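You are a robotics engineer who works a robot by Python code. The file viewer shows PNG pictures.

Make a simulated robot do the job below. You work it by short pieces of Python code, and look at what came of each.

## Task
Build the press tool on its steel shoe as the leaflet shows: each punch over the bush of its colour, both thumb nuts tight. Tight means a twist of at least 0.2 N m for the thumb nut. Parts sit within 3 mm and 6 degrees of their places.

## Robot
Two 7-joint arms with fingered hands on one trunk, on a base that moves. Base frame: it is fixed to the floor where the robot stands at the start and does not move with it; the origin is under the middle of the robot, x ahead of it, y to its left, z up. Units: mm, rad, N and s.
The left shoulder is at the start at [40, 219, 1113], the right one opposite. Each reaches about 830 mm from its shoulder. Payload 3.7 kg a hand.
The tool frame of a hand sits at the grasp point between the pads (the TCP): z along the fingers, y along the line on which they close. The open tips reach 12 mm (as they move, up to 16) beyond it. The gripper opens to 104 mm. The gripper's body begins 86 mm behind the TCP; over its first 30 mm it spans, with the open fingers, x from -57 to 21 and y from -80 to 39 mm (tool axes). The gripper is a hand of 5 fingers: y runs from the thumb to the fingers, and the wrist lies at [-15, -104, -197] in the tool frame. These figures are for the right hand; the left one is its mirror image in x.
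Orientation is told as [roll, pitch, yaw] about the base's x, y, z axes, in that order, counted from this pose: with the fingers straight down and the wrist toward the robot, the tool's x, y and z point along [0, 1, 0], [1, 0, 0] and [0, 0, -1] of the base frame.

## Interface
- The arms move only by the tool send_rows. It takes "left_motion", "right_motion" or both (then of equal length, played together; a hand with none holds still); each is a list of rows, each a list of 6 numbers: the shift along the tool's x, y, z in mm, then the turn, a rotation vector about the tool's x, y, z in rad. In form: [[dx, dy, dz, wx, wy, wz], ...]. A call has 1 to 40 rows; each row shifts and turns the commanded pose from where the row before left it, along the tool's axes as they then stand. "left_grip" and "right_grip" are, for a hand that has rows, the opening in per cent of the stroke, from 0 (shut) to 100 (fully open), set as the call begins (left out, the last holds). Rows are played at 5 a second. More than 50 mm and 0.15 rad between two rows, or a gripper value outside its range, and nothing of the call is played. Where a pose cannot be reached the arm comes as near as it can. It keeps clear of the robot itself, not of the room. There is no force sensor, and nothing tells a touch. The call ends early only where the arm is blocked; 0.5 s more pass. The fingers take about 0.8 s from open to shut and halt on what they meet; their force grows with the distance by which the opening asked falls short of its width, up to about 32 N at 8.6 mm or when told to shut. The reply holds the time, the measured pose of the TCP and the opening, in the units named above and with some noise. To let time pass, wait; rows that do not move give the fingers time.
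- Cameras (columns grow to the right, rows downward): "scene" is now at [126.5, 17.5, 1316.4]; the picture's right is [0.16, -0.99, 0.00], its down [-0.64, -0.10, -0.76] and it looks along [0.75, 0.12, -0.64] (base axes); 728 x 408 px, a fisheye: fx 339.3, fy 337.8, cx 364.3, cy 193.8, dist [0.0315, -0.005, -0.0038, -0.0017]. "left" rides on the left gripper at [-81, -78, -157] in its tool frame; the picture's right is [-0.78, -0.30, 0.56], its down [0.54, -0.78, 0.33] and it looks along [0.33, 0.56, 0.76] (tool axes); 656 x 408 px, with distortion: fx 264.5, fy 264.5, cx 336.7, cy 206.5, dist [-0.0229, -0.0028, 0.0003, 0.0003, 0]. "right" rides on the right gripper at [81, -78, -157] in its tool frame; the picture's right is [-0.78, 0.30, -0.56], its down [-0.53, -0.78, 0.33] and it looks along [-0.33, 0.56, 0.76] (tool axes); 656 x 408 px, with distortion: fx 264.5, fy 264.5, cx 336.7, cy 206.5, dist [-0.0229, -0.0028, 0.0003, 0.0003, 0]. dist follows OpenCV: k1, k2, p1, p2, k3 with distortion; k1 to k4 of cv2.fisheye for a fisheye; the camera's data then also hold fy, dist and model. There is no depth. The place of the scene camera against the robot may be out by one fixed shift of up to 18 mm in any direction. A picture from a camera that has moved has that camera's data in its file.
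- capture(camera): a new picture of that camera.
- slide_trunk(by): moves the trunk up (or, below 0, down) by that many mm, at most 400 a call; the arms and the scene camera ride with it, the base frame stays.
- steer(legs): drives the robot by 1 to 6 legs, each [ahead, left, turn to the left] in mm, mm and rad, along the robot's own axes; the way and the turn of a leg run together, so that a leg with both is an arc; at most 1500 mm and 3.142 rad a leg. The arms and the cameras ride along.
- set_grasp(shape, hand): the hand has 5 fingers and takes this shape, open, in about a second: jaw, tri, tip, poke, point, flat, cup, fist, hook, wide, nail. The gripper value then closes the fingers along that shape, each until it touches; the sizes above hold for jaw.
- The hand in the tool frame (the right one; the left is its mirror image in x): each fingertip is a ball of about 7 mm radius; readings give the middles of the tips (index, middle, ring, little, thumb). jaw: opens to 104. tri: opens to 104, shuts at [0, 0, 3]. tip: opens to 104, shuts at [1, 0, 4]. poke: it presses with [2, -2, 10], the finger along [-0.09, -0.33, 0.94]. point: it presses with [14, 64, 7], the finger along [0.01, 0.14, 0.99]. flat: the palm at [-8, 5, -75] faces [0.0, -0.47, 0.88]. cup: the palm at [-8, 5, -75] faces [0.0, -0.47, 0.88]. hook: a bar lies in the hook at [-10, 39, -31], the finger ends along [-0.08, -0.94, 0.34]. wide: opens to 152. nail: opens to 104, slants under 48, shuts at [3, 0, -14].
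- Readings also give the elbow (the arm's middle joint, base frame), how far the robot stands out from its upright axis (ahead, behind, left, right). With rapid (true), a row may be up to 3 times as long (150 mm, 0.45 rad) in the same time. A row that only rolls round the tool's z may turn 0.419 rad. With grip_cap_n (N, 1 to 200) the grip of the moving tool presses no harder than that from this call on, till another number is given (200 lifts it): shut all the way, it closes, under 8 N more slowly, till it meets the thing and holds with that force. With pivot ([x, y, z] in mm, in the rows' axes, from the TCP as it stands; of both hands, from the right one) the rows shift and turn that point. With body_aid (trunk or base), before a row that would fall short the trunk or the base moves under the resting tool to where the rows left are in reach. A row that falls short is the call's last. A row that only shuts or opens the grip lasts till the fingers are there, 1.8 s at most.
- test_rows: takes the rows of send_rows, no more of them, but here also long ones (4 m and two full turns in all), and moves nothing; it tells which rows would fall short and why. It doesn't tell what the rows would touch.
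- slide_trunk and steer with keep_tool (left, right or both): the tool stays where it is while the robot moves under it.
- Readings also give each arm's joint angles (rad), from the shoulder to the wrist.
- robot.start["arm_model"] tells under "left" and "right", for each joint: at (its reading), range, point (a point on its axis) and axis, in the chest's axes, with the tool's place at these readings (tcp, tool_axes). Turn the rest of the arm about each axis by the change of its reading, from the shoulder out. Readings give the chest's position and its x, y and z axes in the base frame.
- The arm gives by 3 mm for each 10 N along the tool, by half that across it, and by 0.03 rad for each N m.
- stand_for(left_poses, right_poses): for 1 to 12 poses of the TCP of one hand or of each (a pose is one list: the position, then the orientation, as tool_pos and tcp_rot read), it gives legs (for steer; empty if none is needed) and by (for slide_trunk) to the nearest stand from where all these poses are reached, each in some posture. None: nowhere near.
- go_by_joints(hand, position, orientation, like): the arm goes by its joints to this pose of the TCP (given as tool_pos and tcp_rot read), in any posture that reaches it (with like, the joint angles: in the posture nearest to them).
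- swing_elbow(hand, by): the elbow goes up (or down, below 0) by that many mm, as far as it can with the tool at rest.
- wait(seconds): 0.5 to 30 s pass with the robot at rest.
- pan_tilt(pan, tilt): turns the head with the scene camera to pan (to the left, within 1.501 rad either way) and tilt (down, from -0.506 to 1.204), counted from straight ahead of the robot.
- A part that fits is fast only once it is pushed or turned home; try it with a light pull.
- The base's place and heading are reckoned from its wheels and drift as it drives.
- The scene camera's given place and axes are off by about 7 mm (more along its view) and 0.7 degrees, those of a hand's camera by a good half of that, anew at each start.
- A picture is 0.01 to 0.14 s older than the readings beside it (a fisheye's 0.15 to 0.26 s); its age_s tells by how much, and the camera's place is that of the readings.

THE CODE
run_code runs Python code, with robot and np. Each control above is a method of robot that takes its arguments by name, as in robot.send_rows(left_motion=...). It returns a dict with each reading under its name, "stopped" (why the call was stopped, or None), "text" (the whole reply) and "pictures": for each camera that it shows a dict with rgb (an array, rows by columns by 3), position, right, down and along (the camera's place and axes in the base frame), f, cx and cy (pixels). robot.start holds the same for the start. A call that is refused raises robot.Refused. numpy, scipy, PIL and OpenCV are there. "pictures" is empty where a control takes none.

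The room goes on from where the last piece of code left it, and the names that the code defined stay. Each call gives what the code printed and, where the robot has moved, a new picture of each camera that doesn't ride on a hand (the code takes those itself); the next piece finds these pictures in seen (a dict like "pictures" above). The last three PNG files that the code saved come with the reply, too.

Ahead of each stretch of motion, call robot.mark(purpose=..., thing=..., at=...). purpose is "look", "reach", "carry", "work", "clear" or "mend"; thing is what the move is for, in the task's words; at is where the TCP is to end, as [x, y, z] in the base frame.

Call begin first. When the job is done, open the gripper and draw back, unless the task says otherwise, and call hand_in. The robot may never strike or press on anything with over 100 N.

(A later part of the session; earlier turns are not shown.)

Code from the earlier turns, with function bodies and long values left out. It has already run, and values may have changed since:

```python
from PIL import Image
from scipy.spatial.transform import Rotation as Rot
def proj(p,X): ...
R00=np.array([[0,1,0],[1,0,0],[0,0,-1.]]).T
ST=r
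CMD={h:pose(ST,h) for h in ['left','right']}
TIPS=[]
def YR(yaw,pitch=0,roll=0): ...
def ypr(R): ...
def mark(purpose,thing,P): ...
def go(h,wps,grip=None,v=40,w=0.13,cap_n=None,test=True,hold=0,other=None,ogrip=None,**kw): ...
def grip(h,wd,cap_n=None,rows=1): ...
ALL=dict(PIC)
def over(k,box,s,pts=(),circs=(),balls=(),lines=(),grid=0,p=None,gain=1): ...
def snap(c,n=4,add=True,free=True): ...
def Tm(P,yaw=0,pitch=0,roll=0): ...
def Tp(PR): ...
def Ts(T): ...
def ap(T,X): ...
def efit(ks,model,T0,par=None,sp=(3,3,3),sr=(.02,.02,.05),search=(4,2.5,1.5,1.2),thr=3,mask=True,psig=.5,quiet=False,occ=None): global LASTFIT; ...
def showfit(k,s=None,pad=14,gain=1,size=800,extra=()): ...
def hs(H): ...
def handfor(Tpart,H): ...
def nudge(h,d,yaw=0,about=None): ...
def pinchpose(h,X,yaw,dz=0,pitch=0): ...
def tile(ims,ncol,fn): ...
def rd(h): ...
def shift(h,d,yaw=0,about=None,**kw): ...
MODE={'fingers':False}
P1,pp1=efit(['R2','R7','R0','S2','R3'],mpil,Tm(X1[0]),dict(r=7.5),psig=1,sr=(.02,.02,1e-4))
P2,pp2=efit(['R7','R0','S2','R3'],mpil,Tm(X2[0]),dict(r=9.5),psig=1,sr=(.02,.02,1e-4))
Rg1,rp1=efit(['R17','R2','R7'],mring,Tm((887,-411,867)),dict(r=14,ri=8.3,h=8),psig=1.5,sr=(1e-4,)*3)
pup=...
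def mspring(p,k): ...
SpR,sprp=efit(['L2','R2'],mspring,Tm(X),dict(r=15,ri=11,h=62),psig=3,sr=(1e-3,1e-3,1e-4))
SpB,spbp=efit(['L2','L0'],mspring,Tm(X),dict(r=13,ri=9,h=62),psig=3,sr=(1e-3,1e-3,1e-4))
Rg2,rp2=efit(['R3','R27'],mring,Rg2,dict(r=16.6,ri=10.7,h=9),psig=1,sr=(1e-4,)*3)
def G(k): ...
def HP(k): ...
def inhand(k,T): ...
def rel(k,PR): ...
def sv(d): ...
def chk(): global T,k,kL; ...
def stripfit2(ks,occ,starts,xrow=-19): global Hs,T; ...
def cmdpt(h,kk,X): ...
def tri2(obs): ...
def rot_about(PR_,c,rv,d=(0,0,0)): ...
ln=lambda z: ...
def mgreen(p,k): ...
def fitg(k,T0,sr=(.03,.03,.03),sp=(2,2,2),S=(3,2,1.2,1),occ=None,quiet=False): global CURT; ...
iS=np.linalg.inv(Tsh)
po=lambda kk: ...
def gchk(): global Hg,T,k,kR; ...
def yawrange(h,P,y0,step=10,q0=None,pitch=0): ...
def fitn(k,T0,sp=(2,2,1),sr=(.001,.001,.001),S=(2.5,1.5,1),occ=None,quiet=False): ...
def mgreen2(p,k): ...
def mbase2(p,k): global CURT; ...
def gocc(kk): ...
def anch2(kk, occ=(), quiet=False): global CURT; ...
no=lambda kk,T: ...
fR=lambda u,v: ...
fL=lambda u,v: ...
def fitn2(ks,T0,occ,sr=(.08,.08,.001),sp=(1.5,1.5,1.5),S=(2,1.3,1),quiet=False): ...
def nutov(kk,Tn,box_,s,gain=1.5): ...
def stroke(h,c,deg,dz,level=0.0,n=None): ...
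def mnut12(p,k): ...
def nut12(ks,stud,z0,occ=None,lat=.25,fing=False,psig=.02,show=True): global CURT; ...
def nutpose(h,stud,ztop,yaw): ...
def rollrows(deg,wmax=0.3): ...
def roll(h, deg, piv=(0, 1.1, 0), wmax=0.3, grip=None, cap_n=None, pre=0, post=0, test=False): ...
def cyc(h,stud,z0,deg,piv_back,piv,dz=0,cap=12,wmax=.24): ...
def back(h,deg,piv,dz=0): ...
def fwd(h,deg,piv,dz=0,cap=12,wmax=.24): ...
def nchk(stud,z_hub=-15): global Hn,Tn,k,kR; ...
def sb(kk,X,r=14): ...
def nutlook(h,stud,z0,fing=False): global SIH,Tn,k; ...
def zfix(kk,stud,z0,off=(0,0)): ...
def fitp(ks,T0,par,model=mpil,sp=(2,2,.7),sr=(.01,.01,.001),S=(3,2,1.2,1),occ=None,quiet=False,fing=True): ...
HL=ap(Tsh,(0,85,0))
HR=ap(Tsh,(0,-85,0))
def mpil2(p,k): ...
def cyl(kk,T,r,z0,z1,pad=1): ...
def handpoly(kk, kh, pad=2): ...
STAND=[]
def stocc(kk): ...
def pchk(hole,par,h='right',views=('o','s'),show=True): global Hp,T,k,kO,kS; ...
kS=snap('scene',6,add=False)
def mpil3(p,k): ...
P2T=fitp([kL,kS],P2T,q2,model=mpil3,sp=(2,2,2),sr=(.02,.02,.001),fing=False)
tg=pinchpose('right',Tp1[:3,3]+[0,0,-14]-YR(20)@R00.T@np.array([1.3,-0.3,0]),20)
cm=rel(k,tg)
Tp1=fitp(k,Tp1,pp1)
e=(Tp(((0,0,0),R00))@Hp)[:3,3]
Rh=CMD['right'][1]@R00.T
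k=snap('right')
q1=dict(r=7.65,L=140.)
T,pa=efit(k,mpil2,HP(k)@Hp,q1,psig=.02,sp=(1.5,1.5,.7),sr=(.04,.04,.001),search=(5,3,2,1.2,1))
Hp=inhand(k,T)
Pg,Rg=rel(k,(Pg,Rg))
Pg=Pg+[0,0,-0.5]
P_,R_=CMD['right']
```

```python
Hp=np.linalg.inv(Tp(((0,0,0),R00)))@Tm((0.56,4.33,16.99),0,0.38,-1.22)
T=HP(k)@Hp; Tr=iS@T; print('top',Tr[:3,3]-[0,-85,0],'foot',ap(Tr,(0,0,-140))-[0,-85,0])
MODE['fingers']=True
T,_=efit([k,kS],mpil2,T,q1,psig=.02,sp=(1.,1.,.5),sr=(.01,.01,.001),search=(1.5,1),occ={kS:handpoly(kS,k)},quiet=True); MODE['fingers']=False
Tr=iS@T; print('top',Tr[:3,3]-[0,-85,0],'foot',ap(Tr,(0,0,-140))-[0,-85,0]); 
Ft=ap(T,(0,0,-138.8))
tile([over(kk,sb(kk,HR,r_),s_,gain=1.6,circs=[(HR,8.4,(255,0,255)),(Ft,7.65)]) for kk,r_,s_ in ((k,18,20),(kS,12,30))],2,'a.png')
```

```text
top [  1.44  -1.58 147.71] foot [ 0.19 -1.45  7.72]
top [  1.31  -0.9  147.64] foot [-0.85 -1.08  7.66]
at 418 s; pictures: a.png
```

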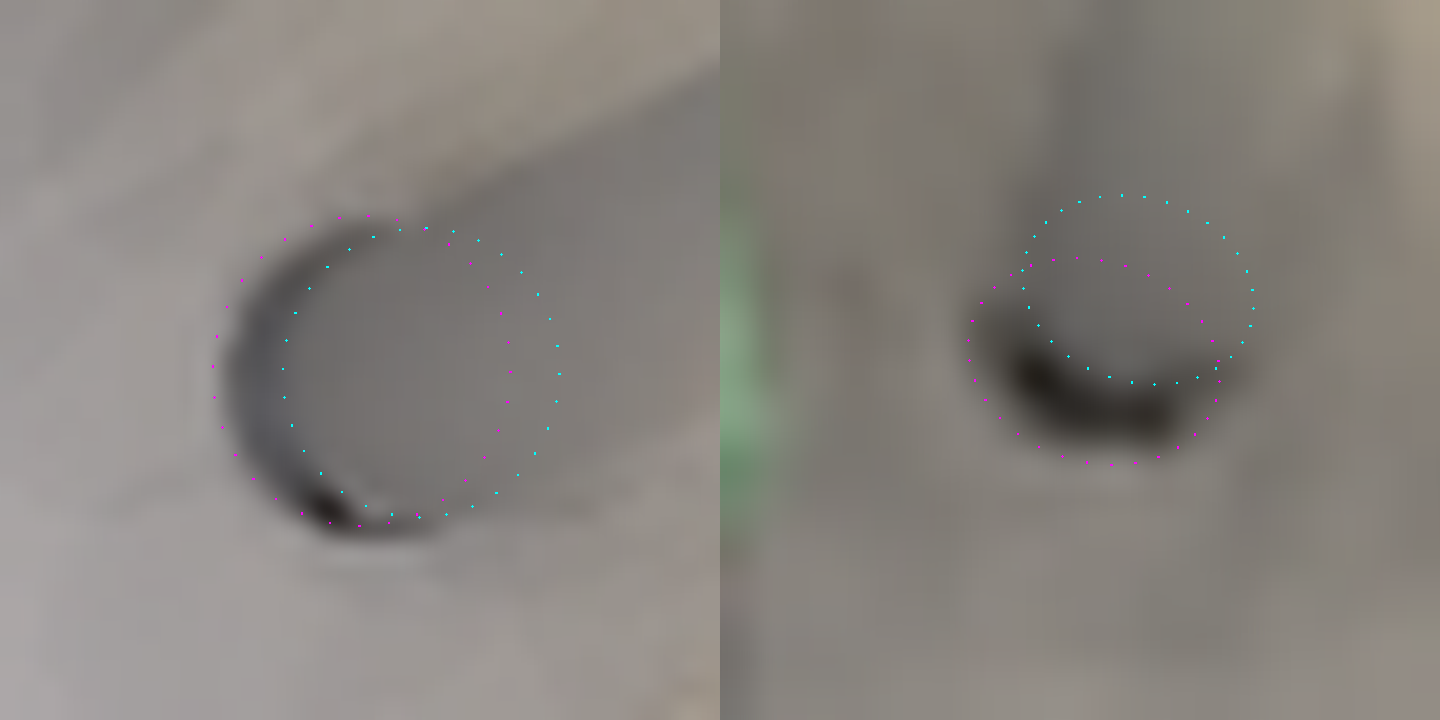

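```python
Hp=inhand(k,T)
P_,R_=CMD['right']
go('right',[(P_+sv((0.2,0.7,-4)),R_),(P_+sv((0.0,0.7,-15)),R_)],v=3,test=False)
print(ST['right_fingertips'])
pchk((0,-85),q1,views=('s',))
```

```text
right at [ 713.88 -400.7   999.1 ] ypr [20.   -0.23  1.03] err [-0.5   0.67  2.42] [-0.25  0.1   0.09] w 7.3 t 420.1 
   q [1.747, 0.92, -1.922, 2.007, 1.051, -0.878, 0.972] elbow [ 465. -696. 1265.] tips [[9.2, 11.5, 3.6], [-8.5, 7.3, 3.2], [1.0, -11.7, 4.3]]
[[9.2, 11.5, 3.6], [-8.5, 7.3, 3.2], [-25.4, -5.3, -65.0], [-36.8, -4.9, -70.7], [1.0, -11.7, 4.3]]
R255 cmd [ 714.38 -401.37  996.68] cam-cmd [-1.2   0.11  1.46] [-0.09  0.11 -0.01] read-cmd [-0.8   0.87  0.62] [-0.25  0.1   0.09]
picture S256
top [  1.09   0.03 132.38] foot [-4.19  0.47 -7.52] in hand [ 0.34  4.87 16.91] ypr [-0.02  1.82 -0.61]
at 420 s; pictures: scene, a.png
```

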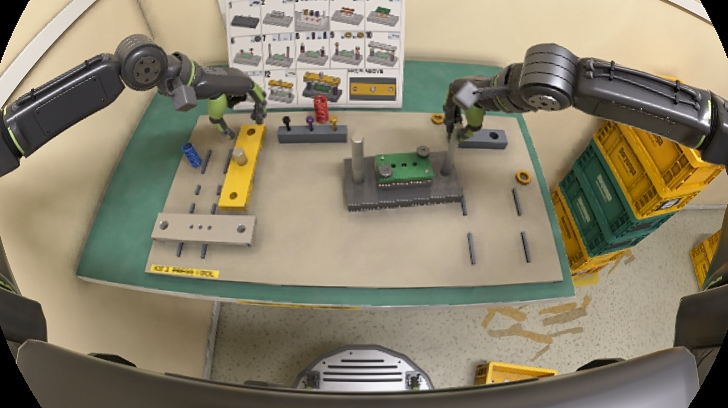

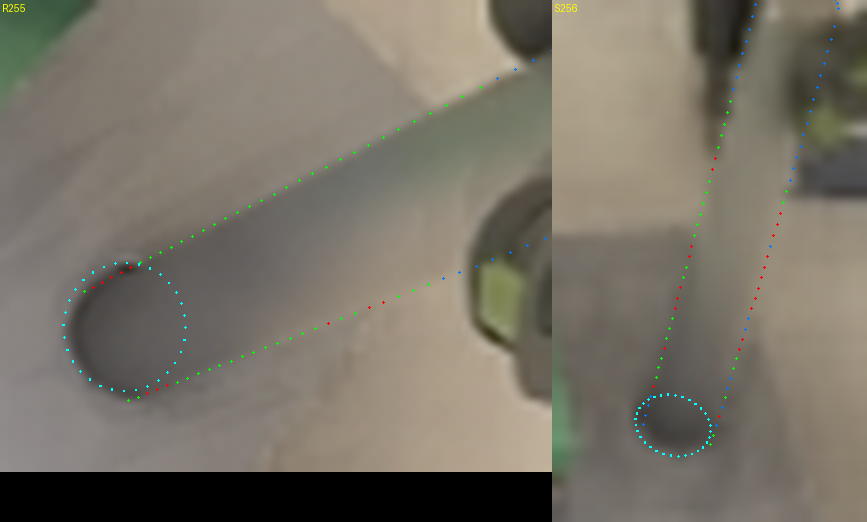

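```python
import inspect
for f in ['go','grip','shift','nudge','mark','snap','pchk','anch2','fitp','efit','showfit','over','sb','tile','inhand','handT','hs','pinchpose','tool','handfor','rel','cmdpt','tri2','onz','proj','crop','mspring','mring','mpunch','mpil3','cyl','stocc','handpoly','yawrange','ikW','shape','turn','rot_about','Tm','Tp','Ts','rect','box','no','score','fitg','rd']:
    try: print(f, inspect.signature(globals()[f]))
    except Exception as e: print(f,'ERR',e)
print(CMD['right'][0],CMD['left'][0])
print(sprp,spbp,rp1,rp2,pup,pp1,pp2)
print(STAND)
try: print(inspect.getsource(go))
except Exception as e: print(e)
```

```text
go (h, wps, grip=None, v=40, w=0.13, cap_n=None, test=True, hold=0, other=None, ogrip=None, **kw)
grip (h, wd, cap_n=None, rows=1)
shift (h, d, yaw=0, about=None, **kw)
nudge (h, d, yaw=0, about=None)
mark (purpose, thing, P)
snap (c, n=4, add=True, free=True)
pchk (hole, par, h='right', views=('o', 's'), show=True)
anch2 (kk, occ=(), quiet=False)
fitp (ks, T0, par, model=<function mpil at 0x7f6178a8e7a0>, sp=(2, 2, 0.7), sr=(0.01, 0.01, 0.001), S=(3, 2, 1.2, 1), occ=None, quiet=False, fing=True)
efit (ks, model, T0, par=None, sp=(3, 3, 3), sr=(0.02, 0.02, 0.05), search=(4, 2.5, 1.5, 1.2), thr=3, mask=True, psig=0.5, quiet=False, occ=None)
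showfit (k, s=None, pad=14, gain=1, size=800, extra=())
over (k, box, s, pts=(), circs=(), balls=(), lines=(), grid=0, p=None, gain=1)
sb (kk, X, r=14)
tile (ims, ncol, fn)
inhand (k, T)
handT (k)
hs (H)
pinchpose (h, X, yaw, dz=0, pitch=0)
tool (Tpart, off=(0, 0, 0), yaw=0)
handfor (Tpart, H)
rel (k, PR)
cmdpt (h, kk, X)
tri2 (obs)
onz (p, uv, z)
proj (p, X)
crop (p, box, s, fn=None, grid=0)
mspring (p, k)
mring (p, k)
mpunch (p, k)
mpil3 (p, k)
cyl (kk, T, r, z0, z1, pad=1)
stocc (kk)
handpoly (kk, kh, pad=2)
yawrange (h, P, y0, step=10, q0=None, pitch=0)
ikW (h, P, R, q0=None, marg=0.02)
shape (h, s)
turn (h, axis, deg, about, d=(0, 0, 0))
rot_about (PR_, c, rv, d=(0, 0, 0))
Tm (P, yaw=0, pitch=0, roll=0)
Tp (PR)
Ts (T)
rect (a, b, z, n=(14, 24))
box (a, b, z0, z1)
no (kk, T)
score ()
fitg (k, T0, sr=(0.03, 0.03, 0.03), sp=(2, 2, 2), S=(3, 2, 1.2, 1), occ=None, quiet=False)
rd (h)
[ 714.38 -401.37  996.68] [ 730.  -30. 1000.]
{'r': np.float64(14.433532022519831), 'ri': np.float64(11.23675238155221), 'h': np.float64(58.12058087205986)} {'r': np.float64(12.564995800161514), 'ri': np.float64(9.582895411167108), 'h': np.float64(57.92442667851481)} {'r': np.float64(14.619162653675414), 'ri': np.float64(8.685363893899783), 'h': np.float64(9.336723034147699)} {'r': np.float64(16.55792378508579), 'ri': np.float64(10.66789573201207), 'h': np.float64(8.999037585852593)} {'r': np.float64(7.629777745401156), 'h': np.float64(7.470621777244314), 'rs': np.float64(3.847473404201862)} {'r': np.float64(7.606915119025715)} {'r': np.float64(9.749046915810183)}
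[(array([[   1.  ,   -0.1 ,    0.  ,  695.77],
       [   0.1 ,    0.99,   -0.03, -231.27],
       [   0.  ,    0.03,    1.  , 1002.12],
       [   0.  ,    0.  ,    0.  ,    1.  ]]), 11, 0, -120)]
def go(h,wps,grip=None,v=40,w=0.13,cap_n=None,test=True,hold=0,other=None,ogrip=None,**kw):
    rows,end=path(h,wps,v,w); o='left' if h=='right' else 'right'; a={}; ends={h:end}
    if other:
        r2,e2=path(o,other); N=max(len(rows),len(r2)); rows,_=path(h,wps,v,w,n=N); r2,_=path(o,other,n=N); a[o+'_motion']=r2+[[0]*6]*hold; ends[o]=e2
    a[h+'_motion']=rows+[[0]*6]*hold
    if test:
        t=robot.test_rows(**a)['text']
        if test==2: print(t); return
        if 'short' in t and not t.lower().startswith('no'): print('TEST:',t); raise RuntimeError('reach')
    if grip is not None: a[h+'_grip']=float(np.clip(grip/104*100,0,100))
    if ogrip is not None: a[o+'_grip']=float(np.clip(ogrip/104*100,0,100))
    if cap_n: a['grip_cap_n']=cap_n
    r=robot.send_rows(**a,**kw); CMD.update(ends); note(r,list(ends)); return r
at 420 s; pictures: none, as the robot has not moved
```

```python
mark('carry','thin guide pillar',CMD['right'][0]+[0,0,-14])
shift('right',(0,0,-14),v=4,hold=1)
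pchk(HR_ if 'HR_' in globals() else ap(iS,(*HR[:2],883.45))[:2],pp1)
```

```text
right at [ 713.61 -401.35  987.9 ] ypr [20.   -0.34  1.03] err [-0.76  0.02  5.22] [-0.21 -0.    0.09] w 7.3 t 421.5 
   q [1.742, 0.911, -1.953, 2.0, 1.019, -0.85, 0.997] elbow [ 466. -694. 1263.] tips [[9.2, 11.5, 3.6], [-8.5, 7.3, 3.2], [1.0, -11.7, 4.3]]
   wanted [  0   0 -14] read [ -0.26  -0.65 -11.2 ]
R257 cmd [ 714.38 -401.37  982.68] cam-cmd [-0.63 -0.07  4.71] [-0.18  0.08 -0.  ] read-cmd [-1.06  0.22  3.42] [-0.21 -0.    0.09]
L258 cmd [ 730.  -30. 1000.] cam-cmd [-0.21 -2.58  4.41] [-0.07  0.25 -0.26] read-cmd [-1.15  0.01  4.9 ] [ 0.04  0.28 -0.49]
picture S259
top [  1.27   0.31 121.09] foot [ -7.05   2.12 -18.65] in hand [ 0.23  4.86 16.91] ypr [-0.    2.9   0.29]
Traceback (most recent call last):
  File "code206", line 3, in <module>
    pchk(HR_ if 'HR_' in globals() else ap(iS,(*HR[:2],883.45))[:2],pp1)
    ~~~~^^^^^^^^^^^^^^^^^^^^^^^^^^^^^^^^^^^^^^^^^^^^^^^^^^^^^^^^^^^^^^^^
  File "code192", line 30, in pchk
    if show: tile([showfit(kk,size=560,gain=1.3,pad=10,extra=[(ap(Tsh,(*hole,0)),r+.7)]) for kk in ks],3,'a.png')
                   ~~~~~~~^^^^^^^^^^^^^^^^^^^^^^^^^^^^^^^^^^^^^^^^^^^^^^^^^^^^^^^^^^^^^^
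  File "code26", line 68, in showfit
    u=uv[ok]; box=(int(max(0,u[:,0].min()-pad)),int(max(0,u[:,1].min()-pad)),int(min(Wd,u[:,0].max()+pad)),int(min(H,u[:,1].max()+pad)))
                             ~~~~~~~~~~^^
ValueError: zero-size array to reduction operation minimum which has no identity
at 422 s; pictures: scene
```

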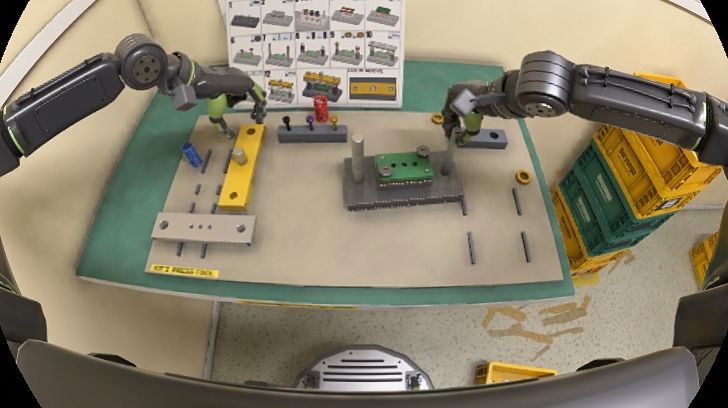

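```python
print(HR,HL)
X0=np.array([*HR[:2],883.45]); X1=X0+[0,0,120]
ims=[]
for kk in (k,kO,kS):
    u=np.r_[proj(G(kk),X0),proj(G(kk),X1)]; bx=(max(0,u[:,0].min()-25),max(0,u[:,1].min()-25),u[:,0].max()+25,u[:,1].max()+25)
    s=int(600/max(bx[2]-bx[0],bx[3]-bx[1]))
    ims.append(over(kk,bx,s,circs=[(X0,8),(X1,7.6),((X0+X1)/2,7.6)],gain=1.3))
tile(ims,3,'a.png')
```

```text
[ 713.27 -398.49  883.45] [ 696.31 -229.34  883.45]
at 422 s; pictures: a.png
```

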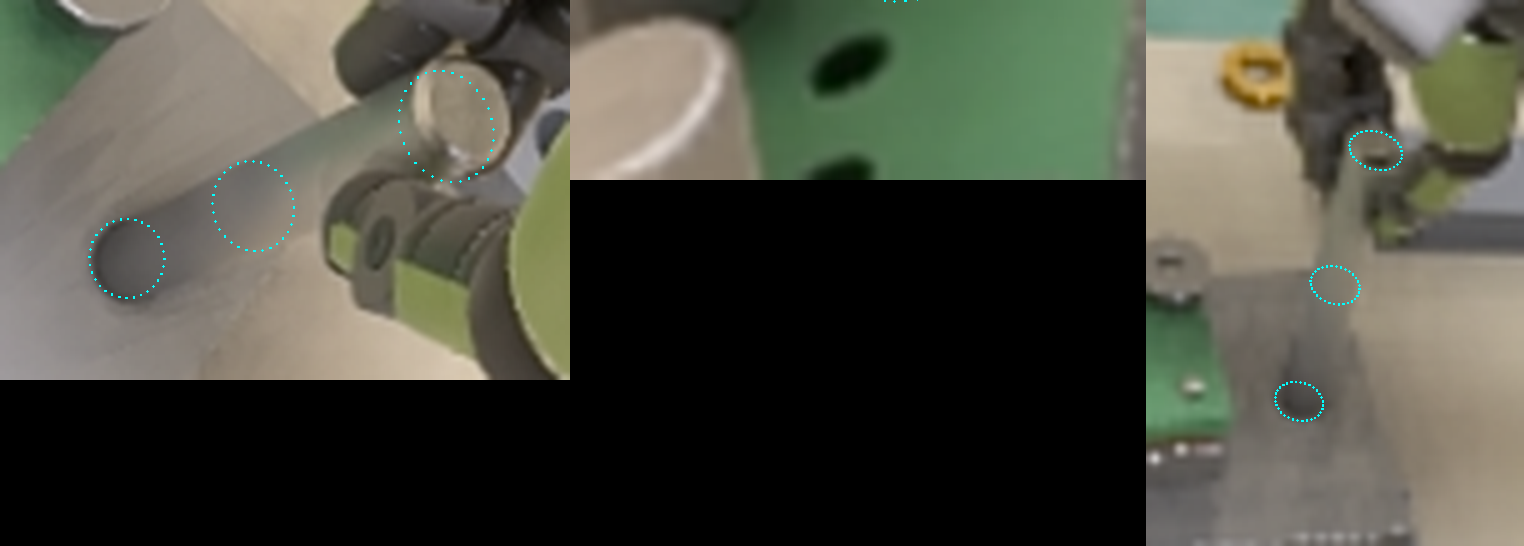

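```python
print(ST['left_fingertips'],ST['left_grip_width']); print(ST['right_fingertips'])
for h,s,w,t in TIPS[::-1]:
    if h=='left' and s=='tri' and w<25: print(w,t.tolist()); break
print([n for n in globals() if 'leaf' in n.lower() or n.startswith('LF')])
print(sorted(yawrange('left',(886,-144,915),-10).keys()))
print(sorted(yawrange('left',(762,133,915),-10).keys()))
for P in [(696,-229,1075),(696,-229,940),(713,-398,1075),(713,-398,940)]: print(P,sorted(yawrange('left',P,-40).keys()))
print(ST['text'][:1500])
print([ (k,ALL[k]['cmd'][0].round().tolist(),ypr(ALL[k]['cmd'][1])[0].round()) for k in ALL if k[0]=='L'][:40])
```

```text
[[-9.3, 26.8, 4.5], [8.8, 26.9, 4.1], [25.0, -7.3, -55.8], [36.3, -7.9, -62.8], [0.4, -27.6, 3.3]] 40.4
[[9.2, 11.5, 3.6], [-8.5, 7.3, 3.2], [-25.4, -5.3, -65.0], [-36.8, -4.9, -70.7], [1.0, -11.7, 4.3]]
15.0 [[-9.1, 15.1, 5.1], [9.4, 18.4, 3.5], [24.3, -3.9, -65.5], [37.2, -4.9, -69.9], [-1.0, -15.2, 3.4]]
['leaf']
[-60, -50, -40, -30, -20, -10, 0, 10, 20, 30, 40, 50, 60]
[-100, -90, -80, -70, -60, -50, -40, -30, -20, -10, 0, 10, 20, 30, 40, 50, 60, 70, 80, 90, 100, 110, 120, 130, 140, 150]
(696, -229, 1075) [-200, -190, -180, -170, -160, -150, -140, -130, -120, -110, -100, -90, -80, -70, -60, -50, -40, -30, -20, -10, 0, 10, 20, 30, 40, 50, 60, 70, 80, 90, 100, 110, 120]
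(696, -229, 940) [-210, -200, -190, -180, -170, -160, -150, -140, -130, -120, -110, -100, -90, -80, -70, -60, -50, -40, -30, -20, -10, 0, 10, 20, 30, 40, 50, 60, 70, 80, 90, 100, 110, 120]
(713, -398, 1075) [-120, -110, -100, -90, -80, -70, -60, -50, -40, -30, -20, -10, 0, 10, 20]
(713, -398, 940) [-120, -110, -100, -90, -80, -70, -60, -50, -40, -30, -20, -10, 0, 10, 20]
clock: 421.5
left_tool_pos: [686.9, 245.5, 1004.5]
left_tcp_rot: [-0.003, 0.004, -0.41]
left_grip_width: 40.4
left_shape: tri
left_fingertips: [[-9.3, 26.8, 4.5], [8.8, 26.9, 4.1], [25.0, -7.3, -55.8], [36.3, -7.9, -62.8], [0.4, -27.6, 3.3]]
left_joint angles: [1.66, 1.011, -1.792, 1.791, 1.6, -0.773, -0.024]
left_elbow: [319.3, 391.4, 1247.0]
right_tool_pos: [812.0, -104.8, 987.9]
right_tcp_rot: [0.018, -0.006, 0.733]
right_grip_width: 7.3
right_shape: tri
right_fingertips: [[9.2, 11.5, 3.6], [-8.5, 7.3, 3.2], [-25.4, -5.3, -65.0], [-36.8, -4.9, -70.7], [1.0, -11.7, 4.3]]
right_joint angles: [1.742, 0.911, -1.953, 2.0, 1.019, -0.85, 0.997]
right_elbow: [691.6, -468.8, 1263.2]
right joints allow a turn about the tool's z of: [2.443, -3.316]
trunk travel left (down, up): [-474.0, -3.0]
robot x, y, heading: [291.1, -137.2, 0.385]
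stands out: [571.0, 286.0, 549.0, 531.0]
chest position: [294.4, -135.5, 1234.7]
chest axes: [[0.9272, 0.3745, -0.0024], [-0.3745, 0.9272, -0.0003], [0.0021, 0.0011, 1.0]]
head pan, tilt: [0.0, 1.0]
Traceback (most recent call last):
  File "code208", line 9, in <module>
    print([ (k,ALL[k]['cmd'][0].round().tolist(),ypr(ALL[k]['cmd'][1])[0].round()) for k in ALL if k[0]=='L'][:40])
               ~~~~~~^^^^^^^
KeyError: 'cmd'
at 422 s; pictures: none, as the robot has not moved
```

```python
p=G(kS)
over(kS,(200,0,430,160),6,grid=10).save('a.png')
print(p['position'])
```

```text
[ 325.78 -244.29 1411.15]
at 422 s; pictures: a.png
```

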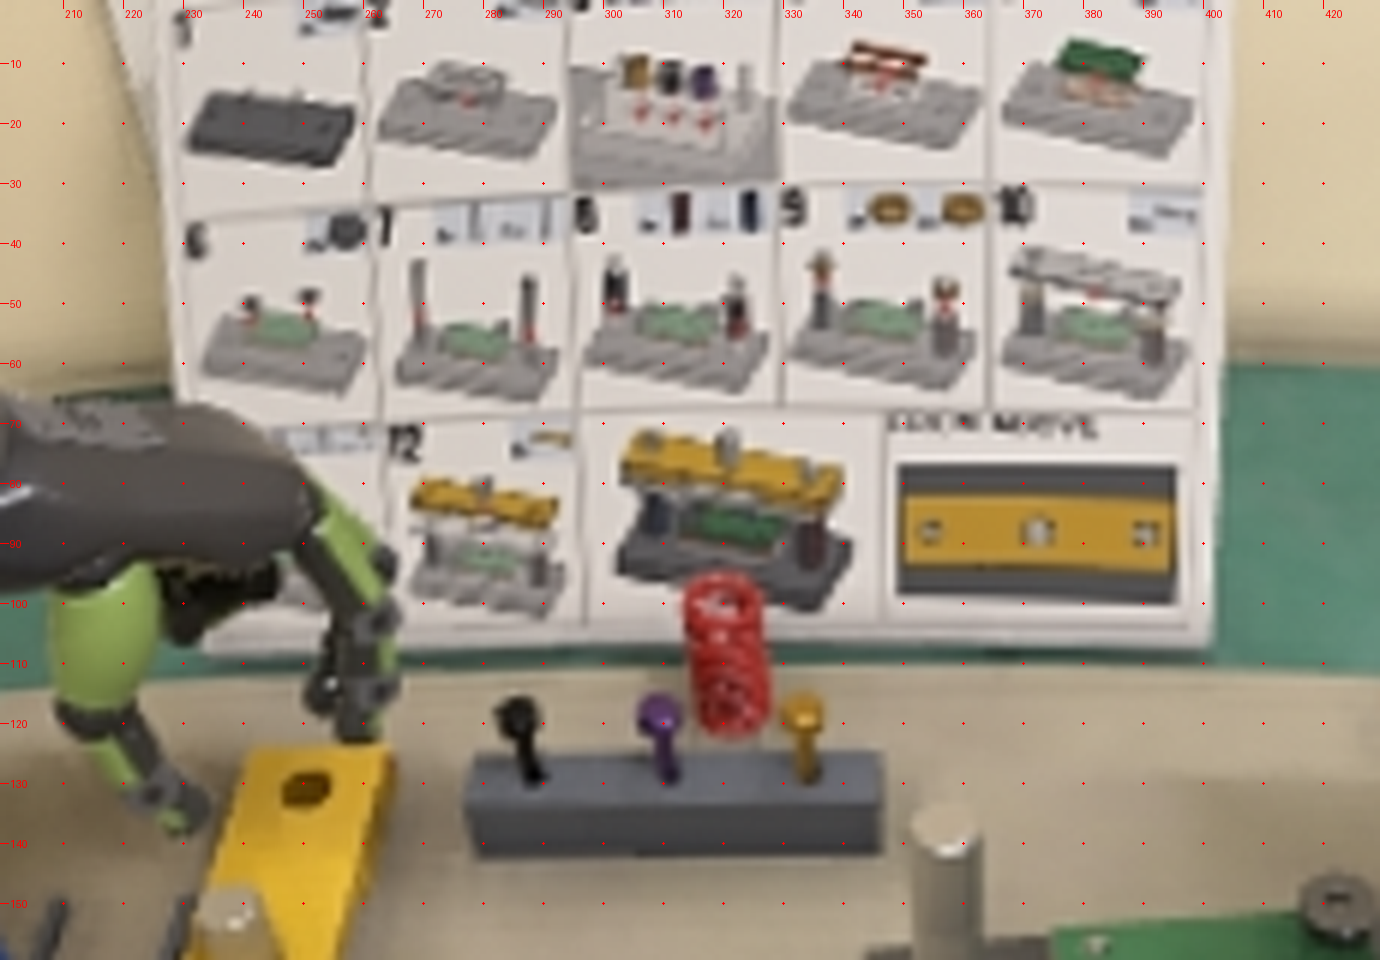

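```python
P0,R0=CMD['right']
mark('clear','thin guide pillar',P0+[0,0,45])
go('right',[(P0+[0,0,3],R0)],grip=30,hold=2,test=False)
go('right',[(P0+[0,0,45],R0)],v=25,test=False)
RW1=(np.array([700,-565,1025.]),YR(12))
Pl,Rl=pinchpose('left',(886.3,-144,962),-45)
mark('reach','red spring',Pl)
go('left',[((820,-100,1000),YR(-45)),(Pl,Rl)],grip=46,other=[((712,-440,1035),YR(18)),RW1],ogrip=48)
kR=snap('right'); kL=snap('left'); kS=snap('scene',6,add=False)
tile([Image.fromarray(ALL[x]['rgb']).resize((984,612)) for x in (kL,kR)],1,'a.png')
```

```text
right at [ 714.45 -400.61  990.  ] ypr [20.   -0.23  1.03] err [0.07 0.76 4.32] [-0.25  0.1   0.09] w 29.7 t 423.0 
   q [1.745, 0.909, -1.951, 2.002, 1.025, -0.855, 0.995] elbow [ 464. -693. 1264.] tips [[8.5, 23.0, 3.9], [-9.0, 22.5, 4.7], [0.1, -23.2, 2.4]]
right at [ 713.87 -402.32 1032.3 ] ypr [20.   -0.23  1.03] err [-0.51 -0.95  4.62] [-0.25  0.1   0.09] w 30.2 t 424.0 
   q [1.827, 0.932, -1.906, 2.021, 1.15, -0.92, 0.925] elbow [ 460. -697. 1282.] tips [[9.5, 21.4, 4.3], [-8.8, 23.6, 3.9], [0.1, -23.2, 2.4]]
left at [ 885.03 -143.92  964.6 ] ypr [-45.49   0.34  -0.17] err [-1.55 -0.63  2.6 ] [ 0.12  0.36 -0.49] w 45.1 t 425.9 
   q [1.485, 0.353, -1.669, 0.897, 1.792, -0.803, -0.339] elbow [ 562.   74. 1209.] tips [[-9.5, 29.8, 4.4], [8.5, 29.7, 3.7], [-0.3, -30.9, 3.0]]
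right at [ 697.06 -564.31 1028.6 ] ypr [11.8   0.11  0.23] err [-2.94  0.69  3.6 ] [ 0.2   0.16 -0.2 ] w 46.9 t 425.9 
   q [1.866, 1.332, -1.936, 1.983, 1.278, -0.901, 0.56] elbow [ 348. -757. 1257.] tips [[8.5, 30.8, 4.1], [-8.7, 30.8, 3.9], [-0.6, -32.0, 3.0]]
R260 cmd [ 700. -565. 1025.] cam-cmd [-3.15 -0.1   3.62] [ 0.19  0.16 -0.24] read-cmd [-3.24  0.89  1.8 ] [ 0.2   0.16 -0.2 ]
L261 cmd [ 886.58 -143.29  962.  ] cam-cmd [-2.17 -2.72  5.01] [-0.07  0.4  -0.19] read-cmd [-1.55 -0.93  3.  ] [ 0.12  0.36 -0.49]
picture S262
at 426 s; pictures: scene, a.png
```

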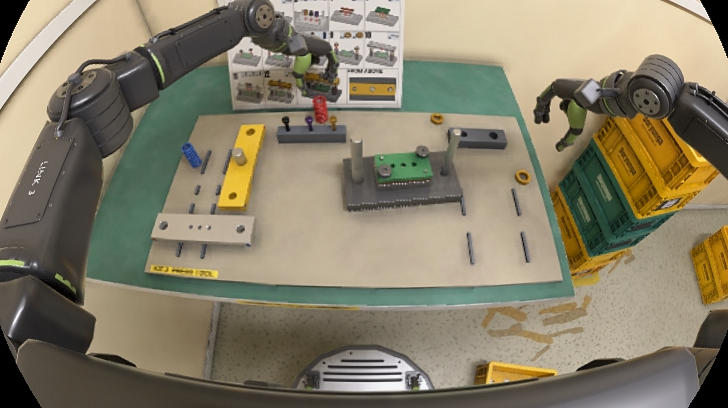

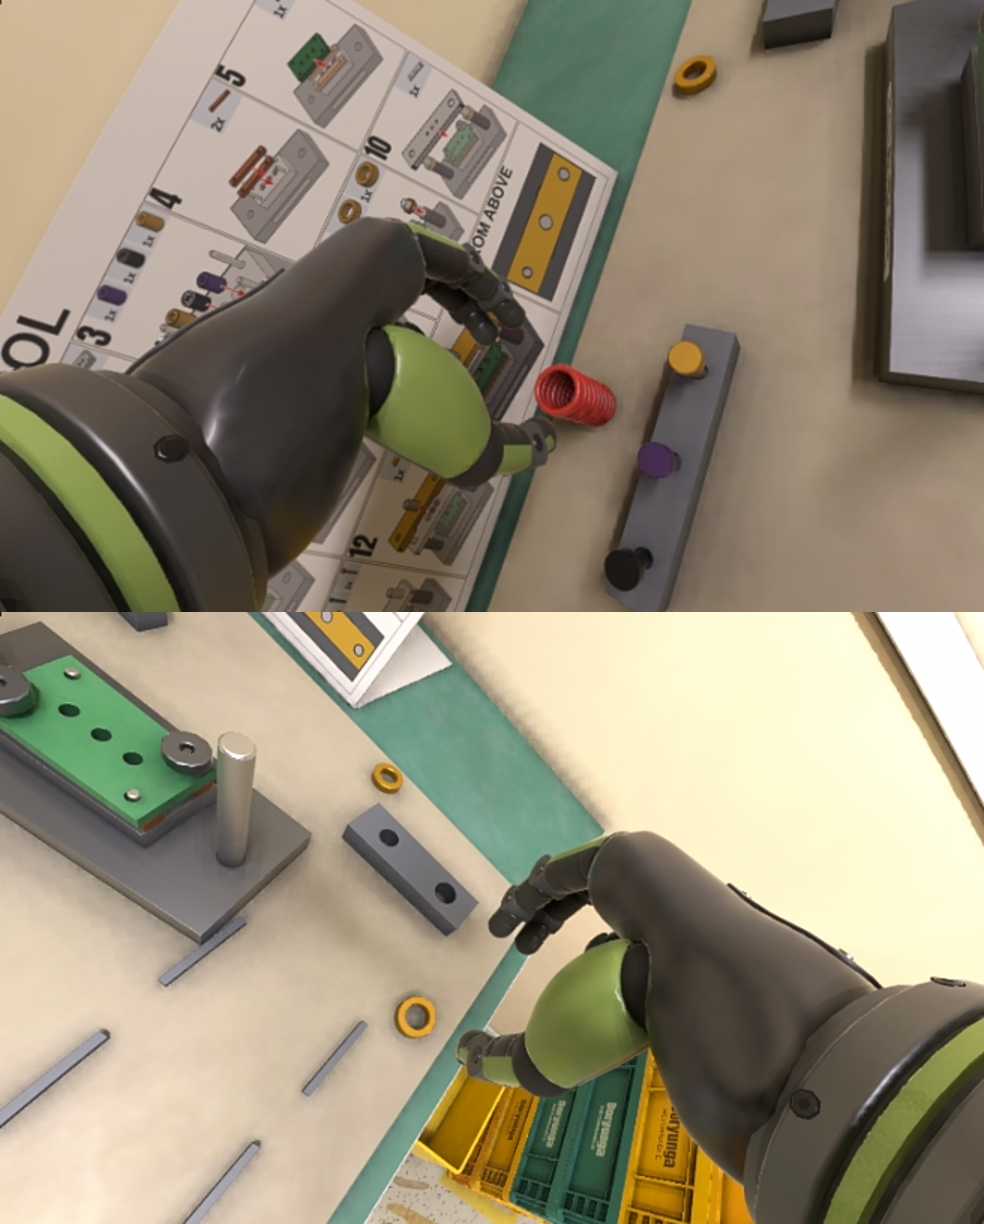

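```python
P1T=Tm((*HR[:2],1003.5))
occP=lambda kk:[cyl(kk,P1T,10,2,-120)]+stocc(kk)
anch2(kR,occP(kR)); anch2(kS,occP(kS))
P1T=fitp([kR,kS],P1T,pp1,model=mpil3,sp=(2,2,1),sr=(.02,.02,.001),S=(4,2.5,1.5,1),fing=False)
print(Ts(iS@P1T),ap(iS@P1T,(0,0,-120)))
ims=[showfit(x,size=500,gain=1.2) for x in (kR,kS)]
SR=fitp([kL],Tm((886.3,-144,917.5)),sprp,model=mspring,sp=(3,3,.5),sr=(.001,.001,.001),S=(4,2.5,1.5,1))
ims.append(showfit(kL,size=600,gain=1.3)); tile(ims,3,'a.png')
print(hs(inhand(kL,SR)))
```

```text
fit ['R260'] [ 703.79 -312.96  883.48] ypr [ 5.96 -0.18 -0.25] {} sd [0.15 0.25 0.31] [0.1  0.11 0.08] n [213] rms 0.18
fit ['S262'] [ 703.09 -311.71  883.45] ypr [ 5.77  0.   -0.15] {} sd [0.58 0.18 0.76] [0.14 0.15 0.16] n [203] rms 0.27
fit ['R260', 'S262'] [ 713.43 -400.43 1002.15] ypr [-0.   -0.64  0.56] {'r': 7.64} sd [0.14 0.11 0.19] [0.15 0.18 0.06] n [116, 120] rms 0.26
[ -0.04 -86.95 118.7 ] ypr [-5.73 -0.64  0.56] [  1.41 -85.91  -1.28]
fit ['L261'] [ 886.66 -144.41  917.53] ypr [-0.   -0.01  0.  ] {'r': 14.44, 'ri': 11.23, 'h': 58.12} sd [0.22 0.07 0.4 ] [0.05 0.06 0.06] n [90] rms 0.21
[  1.01   0.77 -46.62] ypr [45.2  -0.22 -0.02]
at 426 s; pictures: a.png
```

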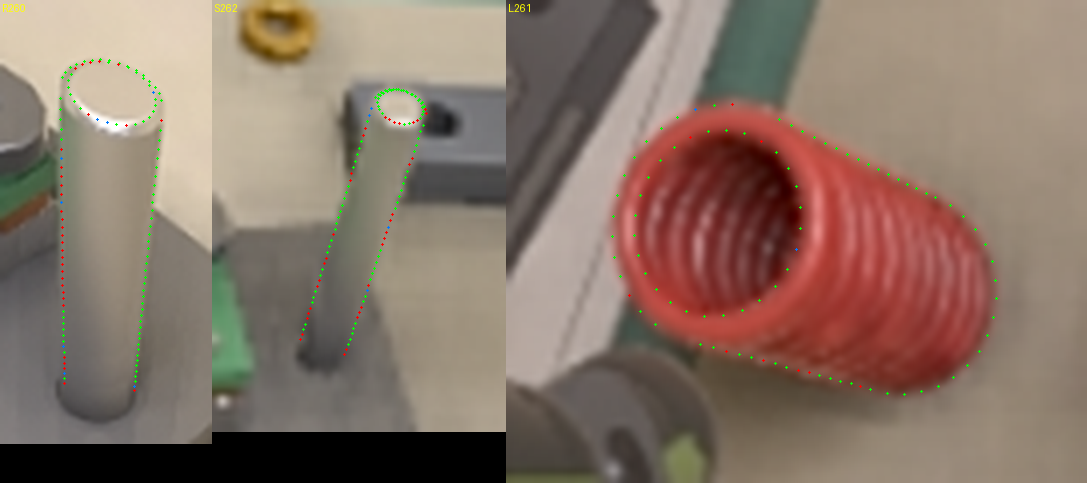

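```python
STAND.append((P1T,9,0,-118))
def tgt(h,kk,X,off,yaw):
    # command that puts bench point X (as seen in picture kk) at 'off' in the level hand frame
    R=YR(yaw); Pt=np.array(X,float)-(R@R00.T)@np.array(off,float)
    return Pt+(ALL[kk]['cmd'][0]-HP(kk)[:3,3]),R
Pg,Rg=tgt('left',kL,SR[:3,3],(1.3,-.7,6),-45)
print(Pg)
mark('reach','red spring',Pg)
go('left',[(Pg+[0,0,20],Rg),(Pg,Rg)],v=20)
k=snap('left'); T=fitp([k],SR,sprp,model=mspring,sp=(2,2,.3),sr=(.001,.001,.001)); print(hs(inhand(k,T)))
tile([showfit(k,size=800,gain=1.3,pad=35)],1,'a.png')
```

```text
[ 887.25 -142.04  909.38]
left at [ 886.21 -142.34  911.8 ] ypr [-45.49   0.34  -0.17] err [-1.04 -0.31  2.42] [ 0.12  0.36 -0.49] w 45.1 t 427.6 
   q [1.377, 0.311, -1.635, 0.798, 1.782, -0.747, -0.428] elbow [ 562.   63. 1177.] tips [[-9.5, 29.8, 4.4], [8.5, 29.7, 3.7], [-0.3, -30.9, 3.0]]
L263 cmd [ 887.25 -142.04  909.38] cam-cmd [-0.17 -2.72  2.09] [-0.01  0.27 -0.2 ] read-cmd [-1.04 -0.61  2.82] [ 0.12  0.36 -0.49]
fit ['L263'] [ 886.13 -144.24  917.31] ypr [-0.   -0.03  0.  ] {'r': 14.43, 'ri': 11.24, 'h': 58.12} sd [0.18 0.06 0.24] [0.05 0.06 0.06] n [91] rms 0.25
[ 0.4  -1.5   6.56] ypr [45.2  -0.2  -0.03]
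at 428 s; pictures: scene, a.png
```

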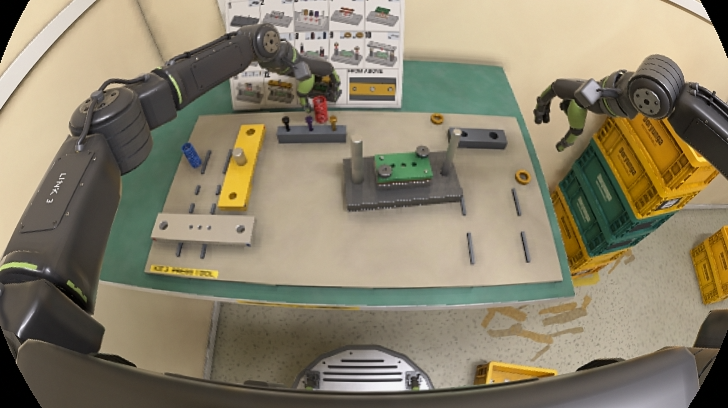

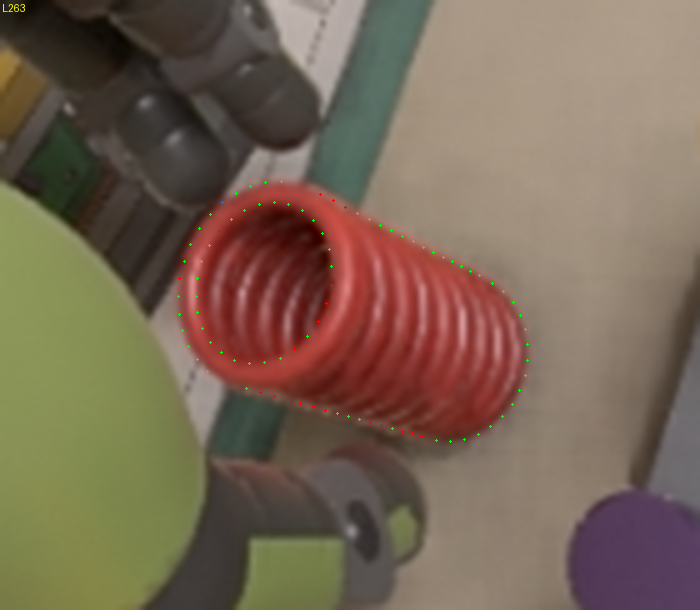

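```python
grip('left',0,cap_n=6)
k=snap('left'); T=fitp([k],T,sprp,model=mspring,sp=(2,2,.5),sr=(.03,.03,.001)); Hs=inhand(k,T); print(hs(Hs))
tile([showfit(k,size=800,gain=1.3,pad=35)],1,'a.png')
```

```text
left at [ 886.3  -142.38  912.1 ] ypr [-45.49   0.34  -0.17] err [-0.95 -0.35  2.72] [ 0.12  0.36 -0.49] w 24.5 t 428.9 
   q [1.377, 0.309, -1.635, 0.798, 1.782, -0.747, -0.428] elbow [ 562.   63. 1177.] tips [[-9.3, 19.0, 4.3], [9.8, 16.2, 3.7], [0.0, -23.7, 3.0]]
L264 cmd [ 887.25 -142.04  909.38] cam-cmd [-0.07 -2.77  2.3 ] [-0.01  0.27 -0.21] read-cmd [-0.95 -0.65  3.12] [ 0.12  0.36 -0.49]
fit ['L264'] [ 885.04 -143.27  917.31] ypr [ 0.01 -1.16 -0.8 ] {'r': 14.44, 'ri': 11.24, 'h': 58.12} sd [0.3  0.09 0.39] [0.16 0.21 0.06] n [64] rms 0.19
[-1.11 -1.6   6.42] ypr [45.21 -1.34 -0.83]
at 429 s; pictures: scene, a.png
```

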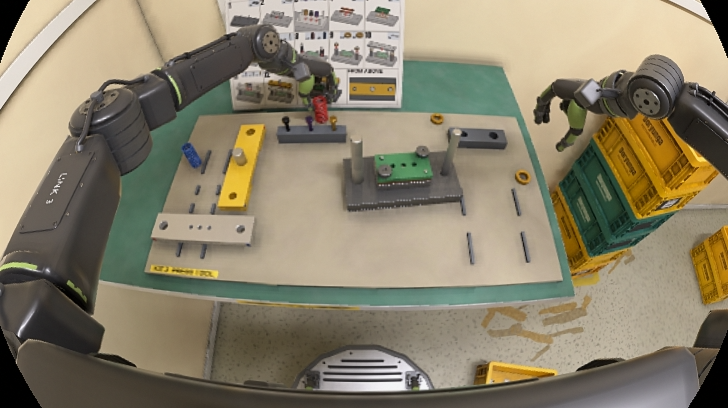

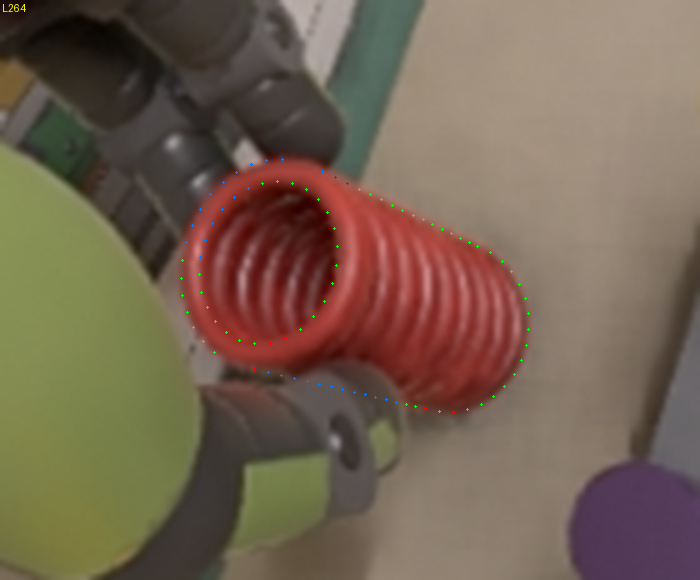

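```python
P0,R0=CMD['left']
Pa=np.array([696.8,-229.3,1064.])
mark('carry','red spring',Pa)
go('left',[(P0+[0,0,30],R0),(P0+[-8,-4,90],R0),((790,-188,1060),R0),(Pa,R0)],v=35)
def schk(h,par,PT,ppar,views=('s',),show=True,mod=None,L=None):
    # part in hand (top frame, Hs) over pillar PT
    global k,kO,kS,T,Hs,PTn
    o='left' if h=='right' else 'right'; r=par['r']; L=L or par['h']; mod=mod or mspring
    k=snap(h); T=HP(k)@Hs; anch2(k,[cyl(k,T,r+1.5,1,-L-1)]+stocc(k),quiet=True); T=HP(k)@Hs; ks=[k]; occ={k:[]}
    if 'o' in views:
        kO=snap(o); anch2(kO,[cyl(kO,T,r+2,1,-L-1)]+stocc(kO)+handpoly(kO,k),quiet=True); ks.append(kO); occ[kO]=handpoly(kO,k)
    if 's' in views:
        kS=snap('scene',6,add=False); anch2(kS,[cyl(kS,T,r+2,1,-L-1)]+stocc(kS)+handpoly(kS,k),quiet=True); ks.append(kS); occ[kS]=handpoly(kS,k)
    T=fitp(ks,T,par,model=mod,sp=(1.2,1.2,.5),sr=(.03,.03,.001),S=(4,2.5,1.5,1),occ=occ,quiet=True); Hs=inhand(k,T)
    ims=[showfit(kk,size=480,gain=1.3,pad=22,extra=[(PT[:3,3],ppar['r'])]) for kk in ks]
    oc2={kk:occ[kk]+[cyl(kk,T,r+.5,0,-L)] for kk in ks}
    PTn=fitp(ks,PT,ppar,model=mpil3,sp=(1.5,1.5,.4),sr=(.015,.015,.001),S=(3,2,1.2,1),occ=oc2,quiet=True)
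    ims+=[showfit(kk,size=480,gain=1.3,pad=12) for kk in ks]
    print('pillar top',Ts(iS@PTn),'\npart bottom - pillar top',ap(T,(0,0,-L))-PTn[:3,3],'part top - pillar top',T[:3,3]-PTn[:3,3],'\nin hand',hs(Hs))
    if show: tile(ims,len(ims),'a.png')
schk('left',sprp,P2T,pp2)
```

```text
left at [ 694.7  -231.93 1065.2 ] ypr [-45.15   0.11   0.06] err [-2.1  -2.63  1.2 ] [ 0.12  0.04 -0.15] w 24.0 t 431.4 
   q [1.852, 0.529, -1.82, 1.871, 1.375, -0.86, 0.682] elbow [ 531.  127. 1309.] tips [[-9.3, 19.0, 4.3], [9.8, 16.2, 3.7], [0.0, -20.0, 2.9]]
L265 cmd [ 696.8 -229.3 1064. ] cam-cmd [-0.76 -3.4   2.96] [ 0.13 -0.03 -0.08] read-cmd [-2.1  -2.93  1.6 ] [ 0.12  0.04 -0.15]
picture S266
pillar top [  0.21  84.38 118.93] ypr [-0.    0.42  0.48] 
part bottom - pillar top [ 2.2  -0.85 13.52] part top - pillar top [-0.35 -4.27 71.48] 
in hand [ 0.2  -2.69  6.46] ypr [45.11 -2.98  2.92]
at 431 s; pictures: scene, a.png
```

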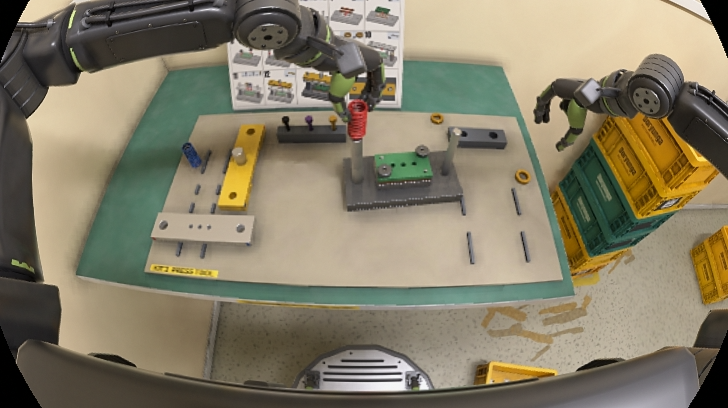

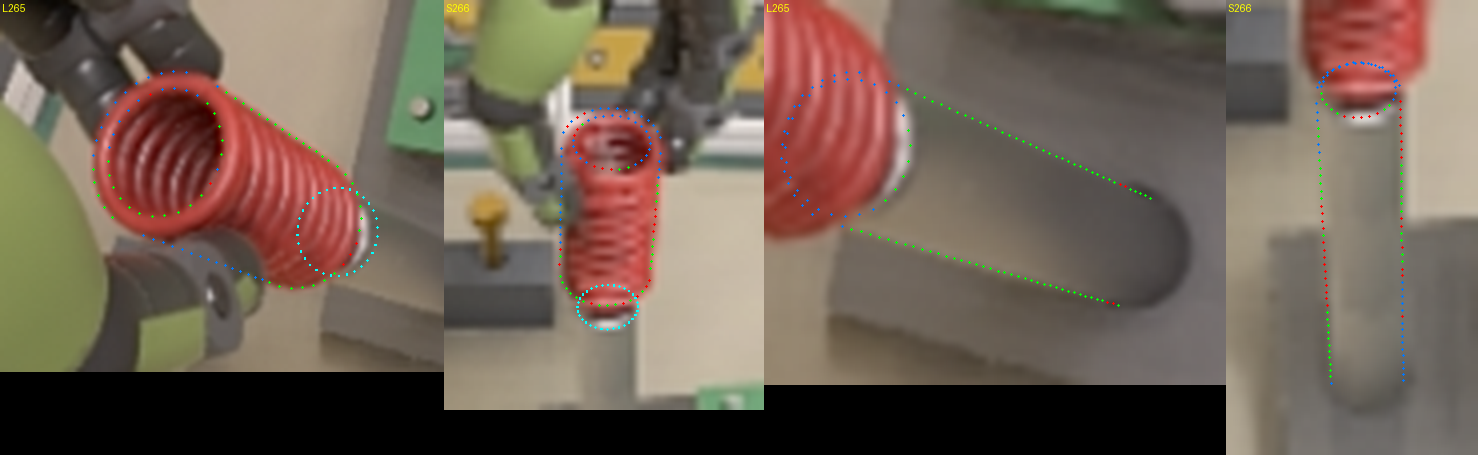

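```python
def upright(T,PT,dz,dxy=(0,0)):
    # part frame T turned the least so that its axis is that of PT, origin dz over PT's top
    a=T[:3,2]; b=PT[:3,2]; rv=np.cross(a,b); Tn=T.copy(); Tn[:3,:3]=Rot.from_rotvec(rv).as_matrix()@T[:3,:3]; Tn[:3,3]=PT[:3,3]+b*dz+[*dxy,0]; return Tn
P2T=PTn.copy(); STAND[0]=(P2T,11,0,-119)
PR=rel(k,handfor(upright(T,P2T,58+3),Hs)); print(PR[0],ypr(PR[1]))
mark('carry','red spring',PR[0])
go('left',[PR],v=5,w=.03,test=False)
schk('left',sprp,P2T,pp2)
```

```text
[ 697.37 -225.91 1053.31] [-45.     0.01  -4.18]
left at [ 696.43 -227.13 1055.  ] ypr [-45.2    0.23  -4.24] err [-0.94 -1.22  1.69] [ 0.12  0.2  -0.2 ] w 22.1 t 432.4 
   q [1.805, 0.564, -1.808, 1.85, 1.435, -0.819, 0.623] elbow [ 527.  138. 1294.] tips [[-9.3, 19.0, 4.3], [9.8, 16.2, 3.7], [0.0, -20.0, 2.9]]
L267 cmd [ 697.37 -225.91 1053.31] cam-cmd [-1.83 -2.16  2.06] [ 0.07  0.23 -0.1 ] read-cmd [-0.94 -1.52  2.09] [ 0.12  0.2  -0.2 ]
picture S268
pillar top [  1.04  84.22 118.93] ypr [-0.    0.44  0.48] 
part bottom - pillar top [-0.87  0.93  3.73] part top - pillar top [-1.91  0.93 61.84] 
in hand [-0.28 -3.15  6.6 ] ypr [45.05 -4.51  2.54]
at 432 s; pictures: scene, a.png
```

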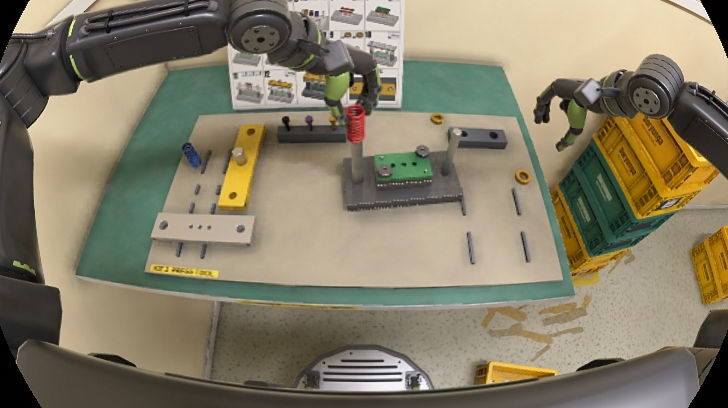

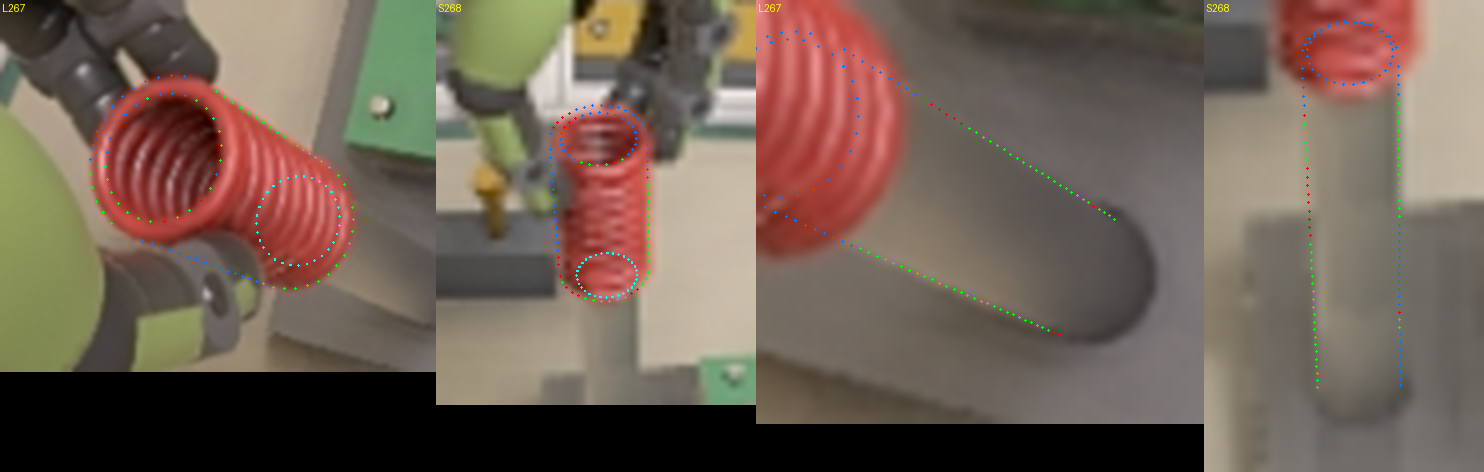

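```python
mark('carry','red spring',(697,-226,938))
go('left',[nudge('left',(.6,-.8,-2)),nudge('left',(.9,-.8,-18))],v=5,test=False)
schk('left',sprp,P2T,pp2)
```

```text
left at [ 696.91 -228.07 1036.7 ] ypr [-45.2    0.23  -4.24] err [-1.36 -1.37  1.39] [ 0.12  0.2  -0.2 ] w 22.1 t 433.8 
   q [1.77, 0.559, -1.822, 1.845, 1.388, -0.794, 0.639] elbow [ 534.  136. 1284.] tips [[-9.3, 19.0, 4.3], [9.8, 16.2, 3.7], [0.0, -20.0, 2.9]]
L269 cmd [ 698.27 -226.71 1035.31] cam-cmd [ 0.68 -3.71  3.21] [-0.15  0.16 -0.15] read-cmd [-1.36 -1.67  1.79] [ 0.12  0.2  -0.2 ]
picture S270
pillar top [  1.48  83.68 118.93] ypr [-0.    0.13  0.66] 
part bottom - pillar top [ -1.23  -0.62 -13.98] part top - pillar top [-1.12 -0.03 44.14] 
in hand [-0.1  -2.96  6.45] ypr [45.1  -3.48  1.97]
at 434 s; pictures: scene, a.png
```

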